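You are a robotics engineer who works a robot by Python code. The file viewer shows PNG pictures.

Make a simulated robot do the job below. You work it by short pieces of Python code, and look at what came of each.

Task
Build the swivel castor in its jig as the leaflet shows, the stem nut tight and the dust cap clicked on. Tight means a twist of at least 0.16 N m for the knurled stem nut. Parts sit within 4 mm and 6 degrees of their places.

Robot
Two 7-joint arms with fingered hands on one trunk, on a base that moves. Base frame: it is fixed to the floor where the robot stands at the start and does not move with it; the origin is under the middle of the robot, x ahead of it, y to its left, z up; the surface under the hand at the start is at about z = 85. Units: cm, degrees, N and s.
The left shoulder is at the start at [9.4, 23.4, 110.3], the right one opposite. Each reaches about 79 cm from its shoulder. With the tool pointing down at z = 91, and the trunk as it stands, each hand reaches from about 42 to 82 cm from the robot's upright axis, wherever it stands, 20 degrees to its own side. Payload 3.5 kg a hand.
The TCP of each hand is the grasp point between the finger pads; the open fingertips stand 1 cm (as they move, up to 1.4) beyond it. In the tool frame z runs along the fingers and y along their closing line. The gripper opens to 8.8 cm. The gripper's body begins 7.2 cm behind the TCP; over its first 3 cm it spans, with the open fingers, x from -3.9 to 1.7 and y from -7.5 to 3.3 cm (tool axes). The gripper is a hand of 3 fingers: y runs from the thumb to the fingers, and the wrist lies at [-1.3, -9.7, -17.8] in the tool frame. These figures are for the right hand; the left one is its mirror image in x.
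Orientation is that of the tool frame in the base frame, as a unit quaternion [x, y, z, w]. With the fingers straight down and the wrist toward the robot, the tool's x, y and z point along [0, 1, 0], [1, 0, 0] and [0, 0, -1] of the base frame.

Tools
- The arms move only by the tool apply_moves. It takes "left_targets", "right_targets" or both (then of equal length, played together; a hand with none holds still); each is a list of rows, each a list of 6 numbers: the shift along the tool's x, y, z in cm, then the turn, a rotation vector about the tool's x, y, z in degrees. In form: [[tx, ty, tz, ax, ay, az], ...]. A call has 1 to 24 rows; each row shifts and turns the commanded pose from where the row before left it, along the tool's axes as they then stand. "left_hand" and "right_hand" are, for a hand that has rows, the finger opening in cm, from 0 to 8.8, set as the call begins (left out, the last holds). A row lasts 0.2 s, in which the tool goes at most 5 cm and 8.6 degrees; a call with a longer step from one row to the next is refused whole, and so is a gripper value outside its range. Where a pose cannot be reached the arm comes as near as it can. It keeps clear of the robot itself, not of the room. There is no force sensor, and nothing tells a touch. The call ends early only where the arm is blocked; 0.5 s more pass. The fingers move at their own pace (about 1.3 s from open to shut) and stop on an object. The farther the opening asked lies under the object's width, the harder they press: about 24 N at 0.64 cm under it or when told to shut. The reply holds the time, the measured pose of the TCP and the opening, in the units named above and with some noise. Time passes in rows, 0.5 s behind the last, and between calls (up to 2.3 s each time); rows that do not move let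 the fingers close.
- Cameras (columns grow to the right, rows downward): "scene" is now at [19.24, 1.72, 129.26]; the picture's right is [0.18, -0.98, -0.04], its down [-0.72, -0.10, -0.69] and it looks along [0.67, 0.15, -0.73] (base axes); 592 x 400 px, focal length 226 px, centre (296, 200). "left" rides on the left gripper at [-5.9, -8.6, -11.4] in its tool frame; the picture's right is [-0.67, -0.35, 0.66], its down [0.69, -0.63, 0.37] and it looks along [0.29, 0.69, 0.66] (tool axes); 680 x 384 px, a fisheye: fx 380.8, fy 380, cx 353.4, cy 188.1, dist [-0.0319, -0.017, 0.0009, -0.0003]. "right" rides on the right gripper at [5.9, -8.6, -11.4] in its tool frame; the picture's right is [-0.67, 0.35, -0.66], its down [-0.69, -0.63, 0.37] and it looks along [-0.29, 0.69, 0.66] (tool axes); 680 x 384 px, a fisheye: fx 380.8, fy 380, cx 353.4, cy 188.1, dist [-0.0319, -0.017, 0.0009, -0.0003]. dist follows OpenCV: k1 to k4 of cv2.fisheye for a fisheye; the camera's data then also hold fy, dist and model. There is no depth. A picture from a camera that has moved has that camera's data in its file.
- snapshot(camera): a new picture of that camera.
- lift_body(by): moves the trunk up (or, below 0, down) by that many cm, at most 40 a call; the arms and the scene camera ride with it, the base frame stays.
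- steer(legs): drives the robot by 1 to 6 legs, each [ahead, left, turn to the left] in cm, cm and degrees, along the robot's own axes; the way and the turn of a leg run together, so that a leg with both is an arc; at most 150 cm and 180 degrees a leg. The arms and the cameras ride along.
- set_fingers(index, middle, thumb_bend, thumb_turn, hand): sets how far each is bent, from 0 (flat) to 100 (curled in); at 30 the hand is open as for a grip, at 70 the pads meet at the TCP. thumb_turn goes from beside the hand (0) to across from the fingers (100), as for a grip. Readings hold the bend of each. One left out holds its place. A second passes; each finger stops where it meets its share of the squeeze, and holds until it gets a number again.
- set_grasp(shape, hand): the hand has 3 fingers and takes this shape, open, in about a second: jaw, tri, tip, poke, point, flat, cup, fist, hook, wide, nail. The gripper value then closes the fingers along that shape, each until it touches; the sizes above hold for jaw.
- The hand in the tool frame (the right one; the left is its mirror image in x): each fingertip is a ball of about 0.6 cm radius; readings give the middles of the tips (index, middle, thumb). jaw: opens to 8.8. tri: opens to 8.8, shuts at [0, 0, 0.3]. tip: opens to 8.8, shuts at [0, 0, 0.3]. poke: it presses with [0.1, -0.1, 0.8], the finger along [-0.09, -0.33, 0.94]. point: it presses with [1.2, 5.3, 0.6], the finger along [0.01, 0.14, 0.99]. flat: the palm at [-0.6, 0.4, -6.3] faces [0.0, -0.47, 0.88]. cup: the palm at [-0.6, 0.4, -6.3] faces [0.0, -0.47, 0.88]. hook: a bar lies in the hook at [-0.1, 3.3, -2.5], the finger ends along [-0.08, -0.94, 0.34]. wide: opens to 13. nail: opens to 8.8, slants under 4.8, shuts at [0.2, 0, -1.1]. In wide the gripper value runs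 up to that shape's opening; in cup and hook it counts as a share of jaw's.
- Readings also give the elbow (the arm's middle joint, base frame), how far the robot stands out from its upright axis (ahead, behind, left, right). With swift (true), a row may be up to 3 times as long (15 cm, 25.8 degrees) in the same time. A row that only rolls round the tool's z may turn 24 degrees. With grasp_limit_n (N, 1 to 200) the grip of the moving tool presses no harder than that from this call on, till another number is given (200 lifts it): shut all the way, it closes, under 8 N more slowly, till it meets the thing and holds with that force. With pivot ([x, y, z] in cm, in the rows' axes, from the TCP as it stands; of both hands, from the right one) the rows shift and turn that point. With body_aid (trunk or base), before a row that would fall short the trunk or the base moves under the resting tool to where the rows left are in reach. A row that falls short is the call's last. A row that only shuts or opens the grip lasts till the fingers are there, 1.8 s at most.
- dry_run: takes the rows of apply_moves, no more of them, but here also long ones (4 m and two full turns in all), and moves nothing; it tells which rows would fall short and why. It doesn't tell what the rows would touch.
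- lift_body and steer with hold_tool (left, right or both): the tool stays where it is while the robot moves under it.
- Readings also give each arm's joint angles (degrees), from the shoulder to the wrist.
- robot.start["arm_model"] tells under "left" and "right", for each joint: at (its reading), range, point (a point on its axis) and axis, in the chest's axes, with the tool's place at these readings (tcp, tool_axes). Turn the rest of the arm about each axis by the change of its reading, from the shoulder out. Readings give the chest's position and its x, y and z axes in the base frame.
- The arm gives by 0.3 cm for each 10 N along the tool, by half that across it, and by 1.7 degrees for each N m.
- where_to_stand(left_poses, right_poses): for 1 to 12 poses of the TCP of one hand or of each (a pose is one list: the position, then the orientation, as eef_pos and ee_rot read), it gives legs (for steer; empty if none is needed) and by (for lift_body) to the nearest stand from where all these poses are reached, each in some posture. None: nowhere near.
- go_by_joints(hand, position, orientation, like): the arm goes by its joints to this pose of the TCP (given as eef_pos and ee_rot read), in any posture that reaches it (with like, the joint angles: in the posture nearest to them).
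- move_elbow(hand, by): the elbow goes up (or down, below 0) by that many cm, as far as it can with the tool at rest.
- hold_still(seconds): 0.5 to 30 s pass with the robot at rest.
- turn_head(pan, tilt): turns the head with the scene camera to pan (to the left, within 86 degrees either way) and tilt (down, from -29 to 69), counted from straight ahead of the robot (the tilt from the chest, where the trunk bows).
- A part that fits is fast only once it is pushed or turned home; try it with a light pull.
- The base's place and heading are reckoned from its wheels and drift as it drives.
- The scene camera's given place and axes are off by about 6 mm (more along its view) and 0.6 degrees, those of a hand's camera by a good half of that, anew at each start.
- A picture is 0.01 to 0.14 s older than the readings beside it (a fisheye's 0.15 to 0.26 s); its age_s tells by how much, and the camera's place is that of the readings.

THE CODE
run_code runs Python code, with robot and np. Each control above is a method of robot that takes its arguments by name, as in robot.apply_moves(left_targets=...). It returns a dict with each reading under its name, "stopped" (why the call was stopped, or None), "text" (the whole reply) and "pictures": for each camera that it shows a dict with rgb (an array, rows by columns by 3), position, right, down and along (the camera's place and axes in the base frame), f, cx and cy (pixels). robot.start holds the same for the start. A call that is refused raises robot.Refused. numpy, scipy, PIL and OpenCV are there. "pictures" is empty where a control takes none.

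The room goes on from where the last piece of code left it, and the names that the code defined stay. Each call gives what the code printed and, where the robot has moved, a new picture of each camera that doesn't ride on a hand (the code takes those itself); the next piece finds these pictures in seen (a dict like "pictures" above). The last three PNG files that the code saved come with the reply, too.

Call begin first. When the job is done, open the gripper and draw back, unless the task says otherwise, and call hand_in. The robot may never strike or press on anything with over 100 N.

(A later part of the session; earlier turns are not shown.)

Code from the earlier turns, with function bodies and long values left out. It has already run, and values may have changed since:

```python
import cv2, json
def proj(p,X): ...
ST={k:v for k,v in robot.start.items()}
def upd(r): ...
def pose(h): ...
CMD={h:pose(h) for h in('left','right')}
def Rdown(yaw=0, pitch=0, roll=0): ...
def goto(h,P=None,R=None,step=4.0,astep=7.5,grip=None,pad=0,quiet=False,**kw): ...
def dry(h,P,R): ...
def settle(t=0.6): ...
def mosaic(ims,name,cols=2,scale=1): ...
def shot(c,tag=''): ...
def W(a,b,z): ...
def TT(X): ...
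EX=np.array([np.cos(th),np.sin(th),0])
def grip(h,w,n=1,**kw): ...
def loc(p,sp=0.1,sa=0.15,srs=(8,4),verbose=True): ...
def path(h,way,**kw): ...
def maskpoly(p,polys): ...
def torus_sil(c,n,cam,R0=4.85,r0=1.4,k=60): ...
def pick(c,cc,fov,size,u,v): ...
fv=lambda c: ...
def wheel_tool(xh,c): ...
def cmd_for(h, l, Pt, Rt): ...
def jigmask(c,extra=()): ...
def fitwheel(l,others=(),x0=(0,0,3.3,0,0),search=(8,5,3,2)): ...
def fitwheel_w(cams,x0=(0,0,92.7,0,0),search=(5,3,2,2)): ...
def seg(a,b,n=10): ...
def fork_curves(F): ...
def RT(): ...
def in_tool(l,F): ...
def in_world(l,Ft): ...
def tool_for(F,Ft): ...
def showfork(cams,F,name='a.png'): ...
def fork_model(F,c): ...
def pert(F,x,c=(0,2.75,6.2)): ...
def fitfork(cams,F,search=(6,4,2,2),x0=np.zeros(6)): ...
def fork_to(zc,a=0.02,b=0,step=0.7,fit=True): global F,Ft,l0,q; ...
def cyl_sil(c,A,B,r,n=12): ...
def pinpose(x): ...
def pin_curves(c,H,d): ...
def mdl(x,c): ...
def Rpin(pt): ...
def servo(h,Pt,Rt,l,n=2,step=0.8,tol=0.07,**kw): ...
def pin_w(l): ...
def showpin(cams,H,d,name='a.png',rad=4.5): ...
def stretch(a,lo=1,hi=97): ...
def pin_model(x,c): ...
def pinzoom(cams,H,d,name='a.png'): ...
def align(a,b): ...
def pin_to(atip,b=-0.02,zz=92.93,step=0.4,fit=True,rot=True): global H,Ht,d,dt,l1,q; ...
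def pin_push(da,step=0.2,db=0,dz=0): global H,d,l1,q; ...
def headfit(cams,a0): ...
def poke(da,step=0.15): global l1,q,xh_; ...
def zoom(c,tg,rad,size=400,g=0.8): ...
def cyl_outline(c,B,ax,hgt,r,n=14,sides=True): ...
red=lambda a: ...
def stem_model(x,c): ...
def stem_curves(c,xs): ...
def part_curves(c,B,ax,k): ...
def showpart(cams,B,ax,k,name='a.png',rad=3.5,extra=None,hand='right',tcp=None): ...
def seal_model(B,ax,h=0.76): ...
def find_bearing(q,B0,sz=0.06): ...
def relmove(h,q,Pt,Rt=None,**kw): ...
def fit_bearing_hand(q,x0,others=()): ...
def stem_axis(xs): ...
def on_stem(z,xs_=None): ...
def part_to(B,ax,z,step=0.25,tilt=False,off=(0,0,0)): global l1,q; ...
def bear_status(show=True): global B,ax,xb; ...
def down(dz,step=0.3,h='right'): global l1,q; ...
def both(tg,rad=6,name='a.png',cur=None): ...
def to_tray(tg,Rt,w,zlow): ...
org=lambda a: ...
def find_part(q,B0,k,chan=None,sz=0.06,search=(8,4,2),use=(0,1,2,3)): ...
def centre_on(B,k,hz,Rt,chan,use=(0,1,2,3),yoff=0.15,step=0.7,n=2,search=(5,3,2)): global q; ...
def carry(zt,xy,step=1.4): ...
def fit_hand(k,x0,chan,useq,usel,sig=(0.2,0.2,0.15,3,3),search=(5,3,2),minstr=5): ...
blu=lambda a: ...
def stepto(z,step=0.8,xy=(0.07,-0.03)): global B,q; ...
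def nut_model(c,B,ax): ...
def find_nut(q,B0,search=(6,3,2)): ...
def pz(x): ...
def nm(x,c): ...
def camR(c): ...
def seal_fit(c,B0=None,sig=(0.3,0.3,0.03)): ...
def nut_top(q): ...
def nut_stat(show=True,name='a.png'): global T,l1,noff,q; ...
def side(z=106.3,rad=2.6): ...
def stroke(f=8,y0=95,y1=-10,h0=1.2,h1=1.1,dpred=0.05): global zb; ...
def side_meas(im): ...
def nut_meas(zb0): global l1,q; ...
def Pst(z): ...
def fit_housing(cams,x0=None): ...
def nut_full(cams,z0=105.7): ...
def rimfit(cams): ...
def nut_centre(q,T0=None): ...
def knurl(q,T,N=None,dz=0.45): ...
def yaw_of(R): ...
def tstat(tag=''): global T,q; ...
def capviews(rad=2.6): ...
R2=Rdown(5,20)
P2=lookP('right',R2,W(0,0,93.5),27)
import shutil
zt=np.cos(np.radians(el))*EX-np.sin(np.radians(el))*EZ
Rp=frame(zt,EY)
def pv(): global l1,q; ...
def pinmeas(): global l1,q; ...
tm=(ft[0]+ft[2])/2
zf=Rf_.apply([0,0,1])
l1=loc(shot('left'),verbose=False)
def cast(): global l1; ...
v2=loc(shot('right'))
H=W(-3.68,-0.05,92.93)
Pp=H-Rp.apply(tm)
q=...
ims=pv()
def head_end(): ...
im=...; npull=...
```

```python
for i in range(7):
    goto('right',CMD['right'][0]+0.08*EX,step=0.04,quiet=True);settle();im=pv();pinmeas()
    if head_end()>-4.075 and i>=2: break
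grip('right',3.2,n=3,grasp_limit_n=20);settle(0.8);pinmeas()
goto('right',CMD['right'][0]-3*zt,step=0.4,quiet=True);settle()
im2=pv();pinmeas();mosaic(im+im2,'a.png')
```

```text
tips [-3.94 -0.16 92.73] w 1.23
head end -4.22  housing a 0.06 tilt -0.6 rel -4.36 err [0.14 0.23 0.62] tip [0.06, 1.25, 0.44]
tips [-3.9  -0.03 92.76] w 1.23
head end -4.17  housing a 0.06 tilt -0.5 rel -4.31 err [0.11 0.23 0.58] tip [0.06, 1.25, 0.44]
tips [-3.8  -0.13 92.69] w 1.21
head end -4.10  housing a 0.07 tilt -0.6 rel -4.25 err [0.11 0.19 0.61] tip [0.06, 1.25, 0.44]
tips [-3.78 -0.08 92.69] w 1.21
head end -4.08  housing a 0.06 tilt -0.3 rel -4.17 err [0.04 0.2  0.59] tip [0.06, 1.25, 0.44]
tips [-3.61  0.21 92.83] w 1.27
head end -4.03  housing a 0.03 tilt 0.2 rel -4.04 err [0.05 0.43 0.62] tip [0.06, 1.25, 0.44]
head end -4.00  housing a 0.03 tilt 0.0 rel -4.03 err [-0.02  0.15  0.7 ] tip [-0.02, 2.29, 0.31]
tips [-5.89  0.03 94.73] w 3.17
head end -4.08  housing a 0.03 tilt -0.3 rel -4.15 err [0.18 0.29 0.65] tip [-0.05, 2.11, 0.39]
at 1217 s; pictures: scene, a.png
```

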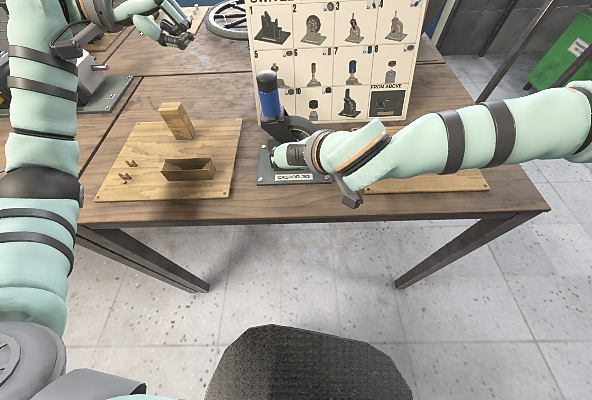

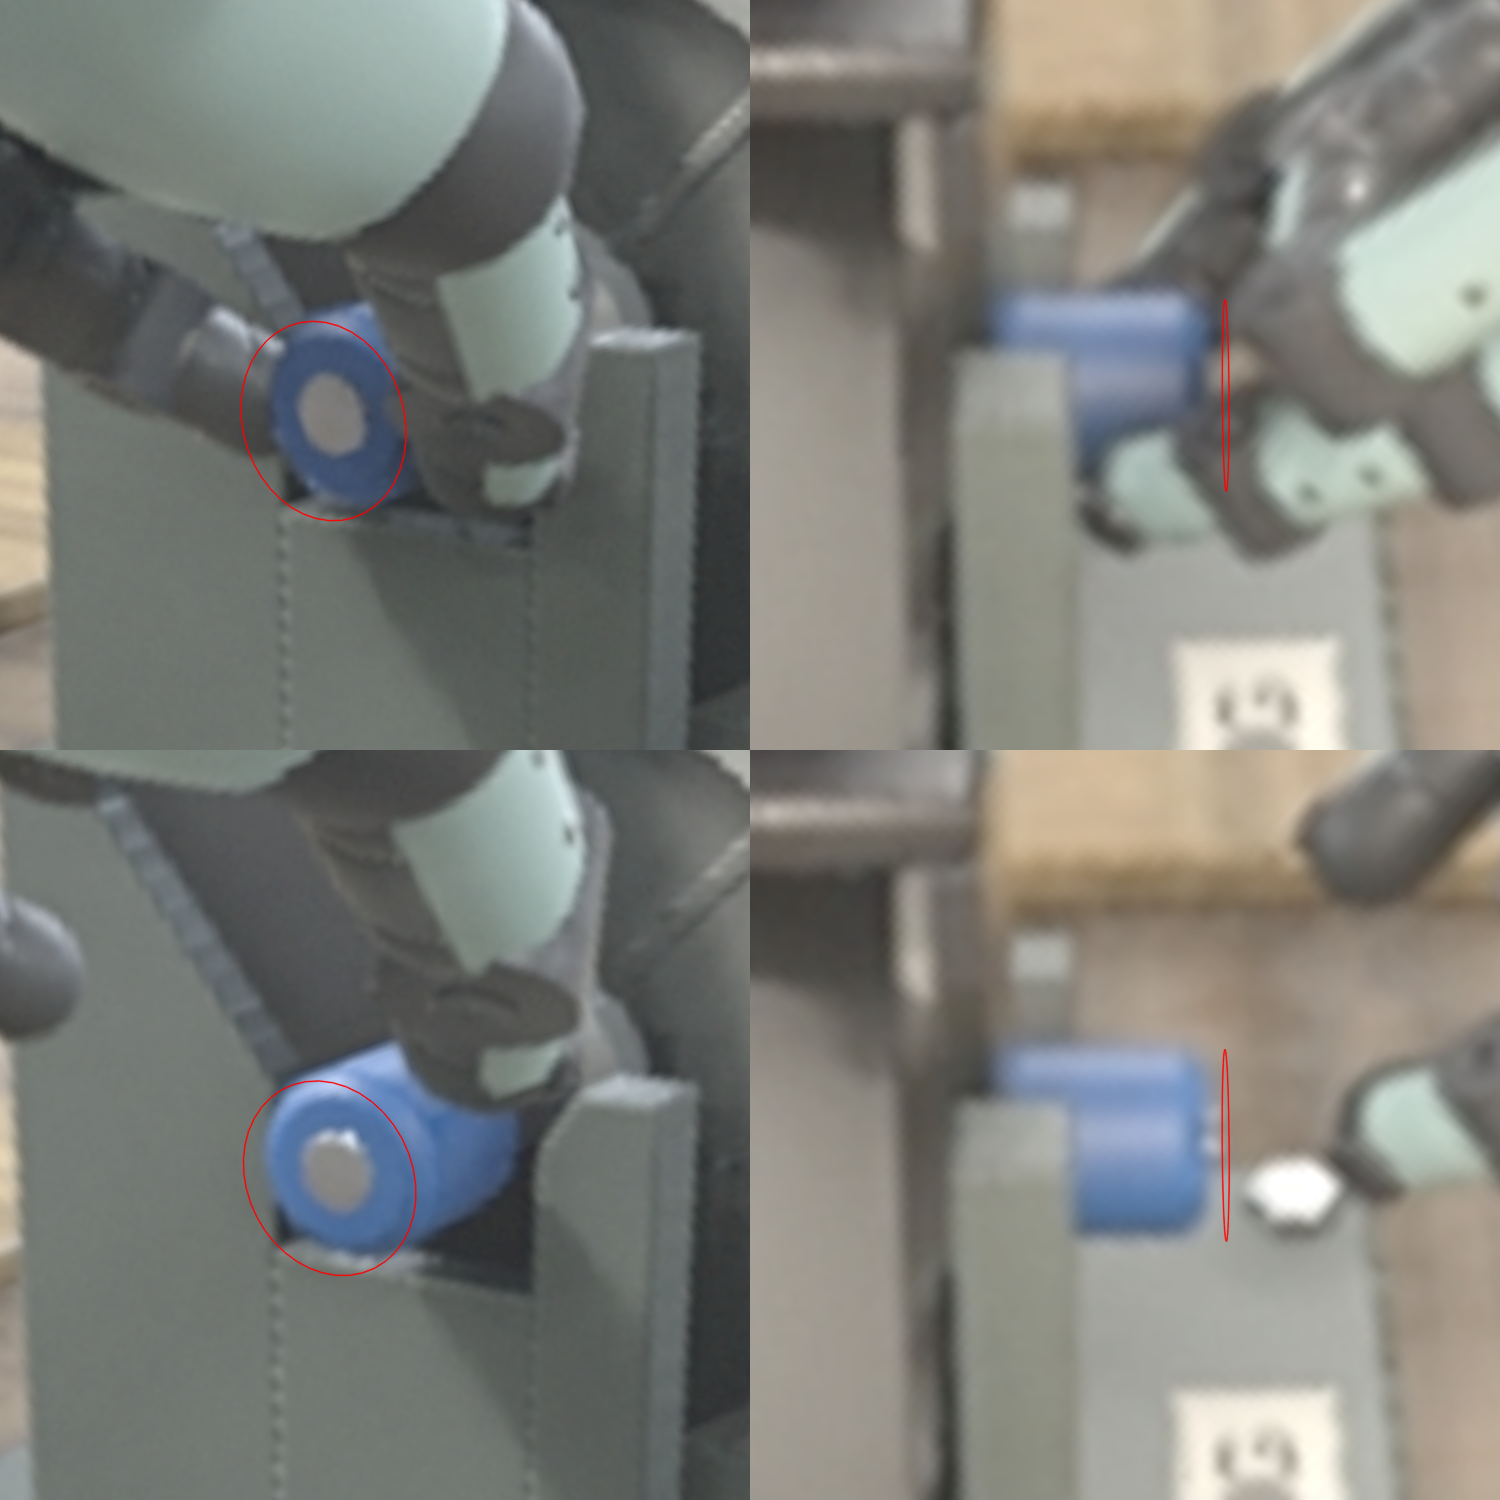

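```python
goto('right',W(-12,-3,103),Rp,step=2,quiet=True)
goto('right',W(-12,-10,108),Rdown(40,15),step=2,astep=6,quiet=True)
upd(robot.set_grasp(shape='jaw',hand='right'))
settle(5)
v1=loc(shot('right'));pinmeas()
print('housing',fit_housing([v1,l1],[0,3.6,0,0.6])[0]);print('head',headfit([v1,l1],-2.2))
print(str(dry('left',W(-4,26,114),Rdown(-45,25)))[:120])
goto('left',W(-4,26,114),Rdown(-45,25),step=2,astep=5,quiet=True)
upd(robot.set_grasp(shape='jaw',hand='left'))
goto('right',W(-12,-22,112),Rdown(30,10),step=2,astep=5,quiet=True);settle(1)
sc=shot('scene')
print(TT(pose('left')[0]),TT(pose('right')[0]),ST['left_gripper_width'],ST['right_gripper_width'])
mosaic([zoom(v1,W(0,1,98),13,750,0.7)['rgb'],zoom(l1,W(0,2,97),13,750,0.7)['rgb'],zoom(sc,W(0,2,98),13,750,0.7)['rgb'],zoom(sc,W(0,0,92),50,750,0.9)['rgb']],'a.png')
```

```text
loc n 105 med 0.15 dTCP [0.01 0.03 0.01] drot [-0.1  -0.01 -0.11]
head end -4.08  housing a 0.06 tilt -0.7 rel -4.22 err [0.07 0.41 0.63] tip [0.55, 4.6, 0.29]
fit [ 0.04  3.66 -0.25 -0.27] n 60 med 0.21
housing [ 0.04  3.66 -0.25 -0.27]
fit [-2.16 -0.06 92.95] n 52 med 0.19
head [-2.16 -0.06 92.95]
every row is in reach
left fingertips at the last pose, as now bent (base frame): [[41.6, 36.8, 118.3], [42.5, 37.8, 118
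[ -3.65  25.87 114.11] [-12.48 -21.47 112.63] 8.28 8.66
at 1234 s; pictures: scene, a.png
```

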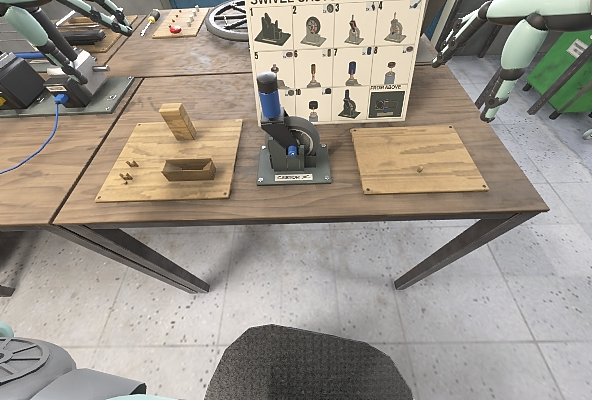

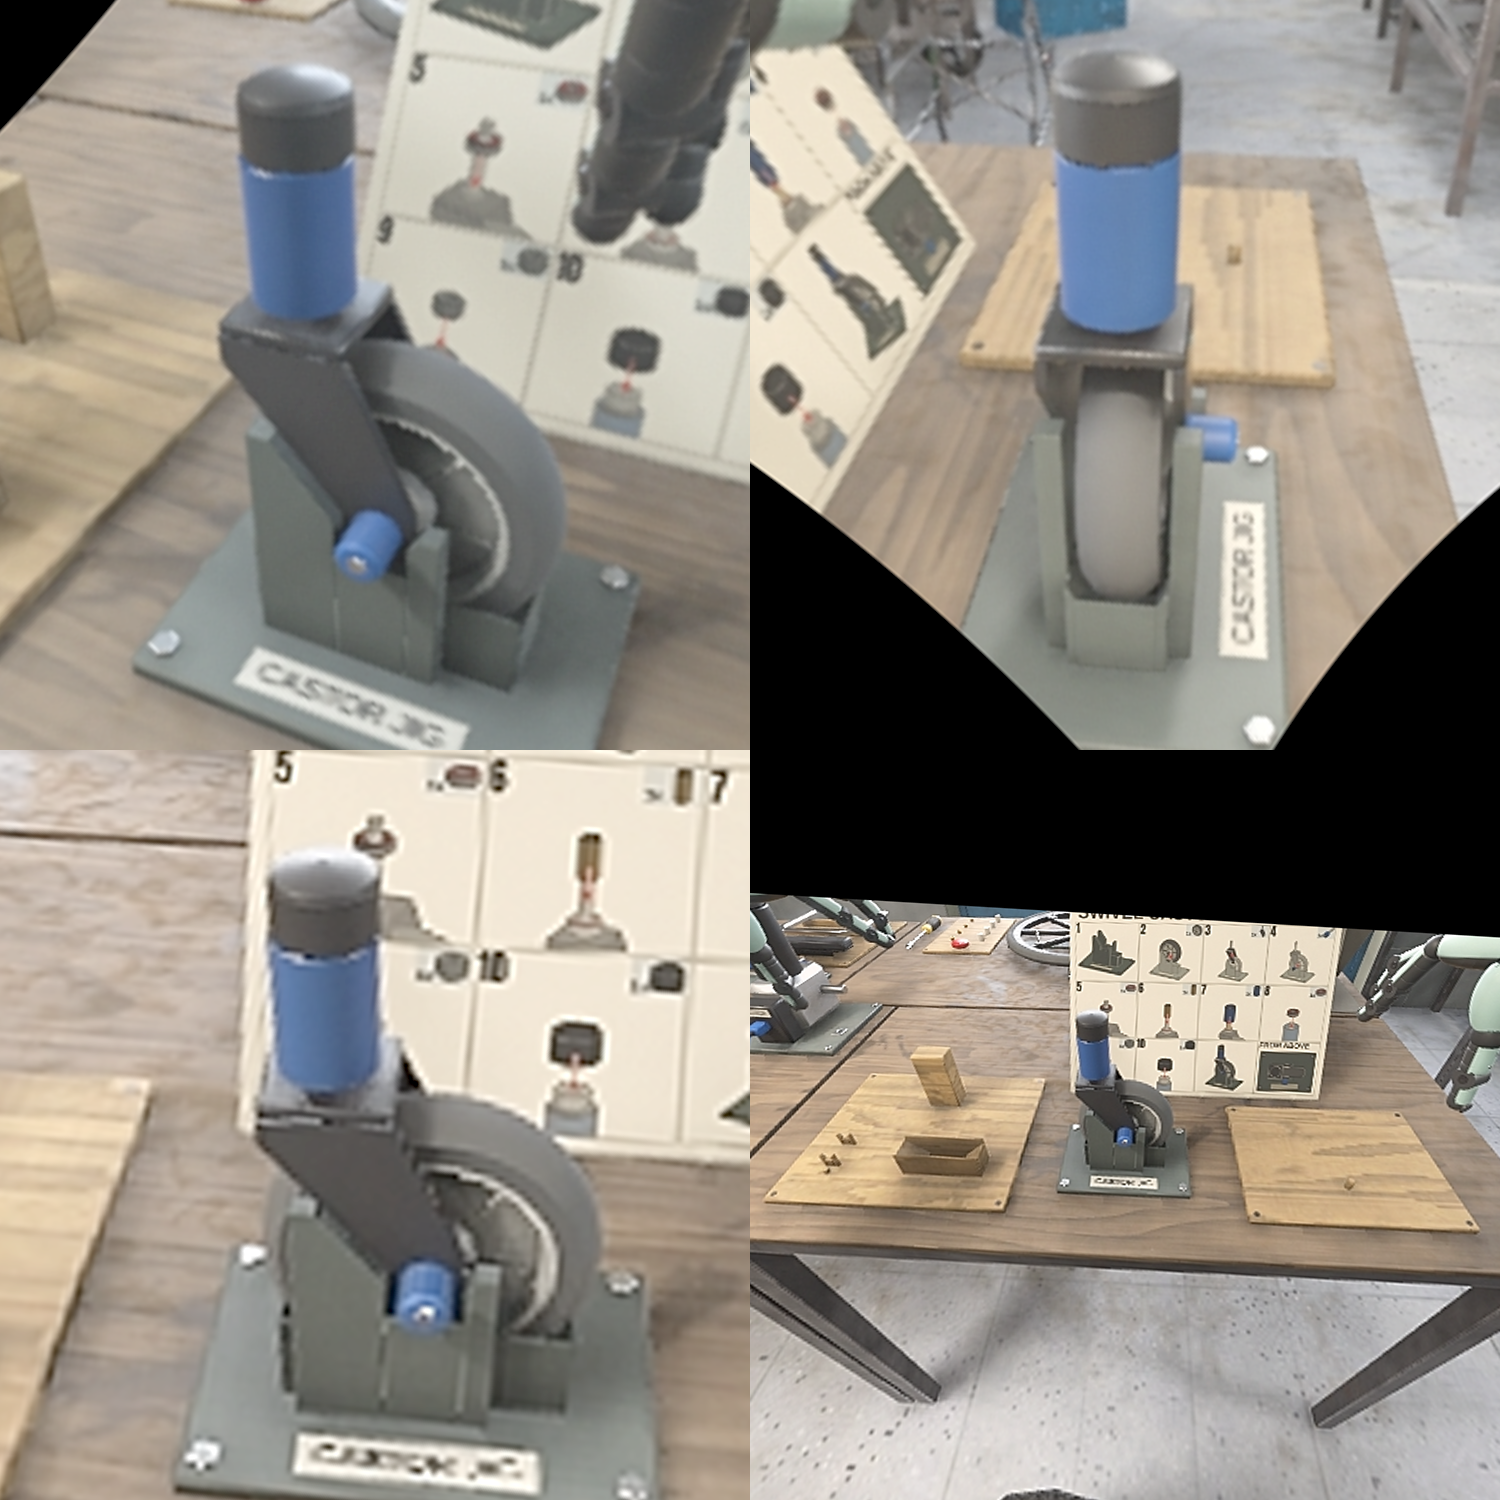

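Request:
hand_in()

```text
Handed in.
```

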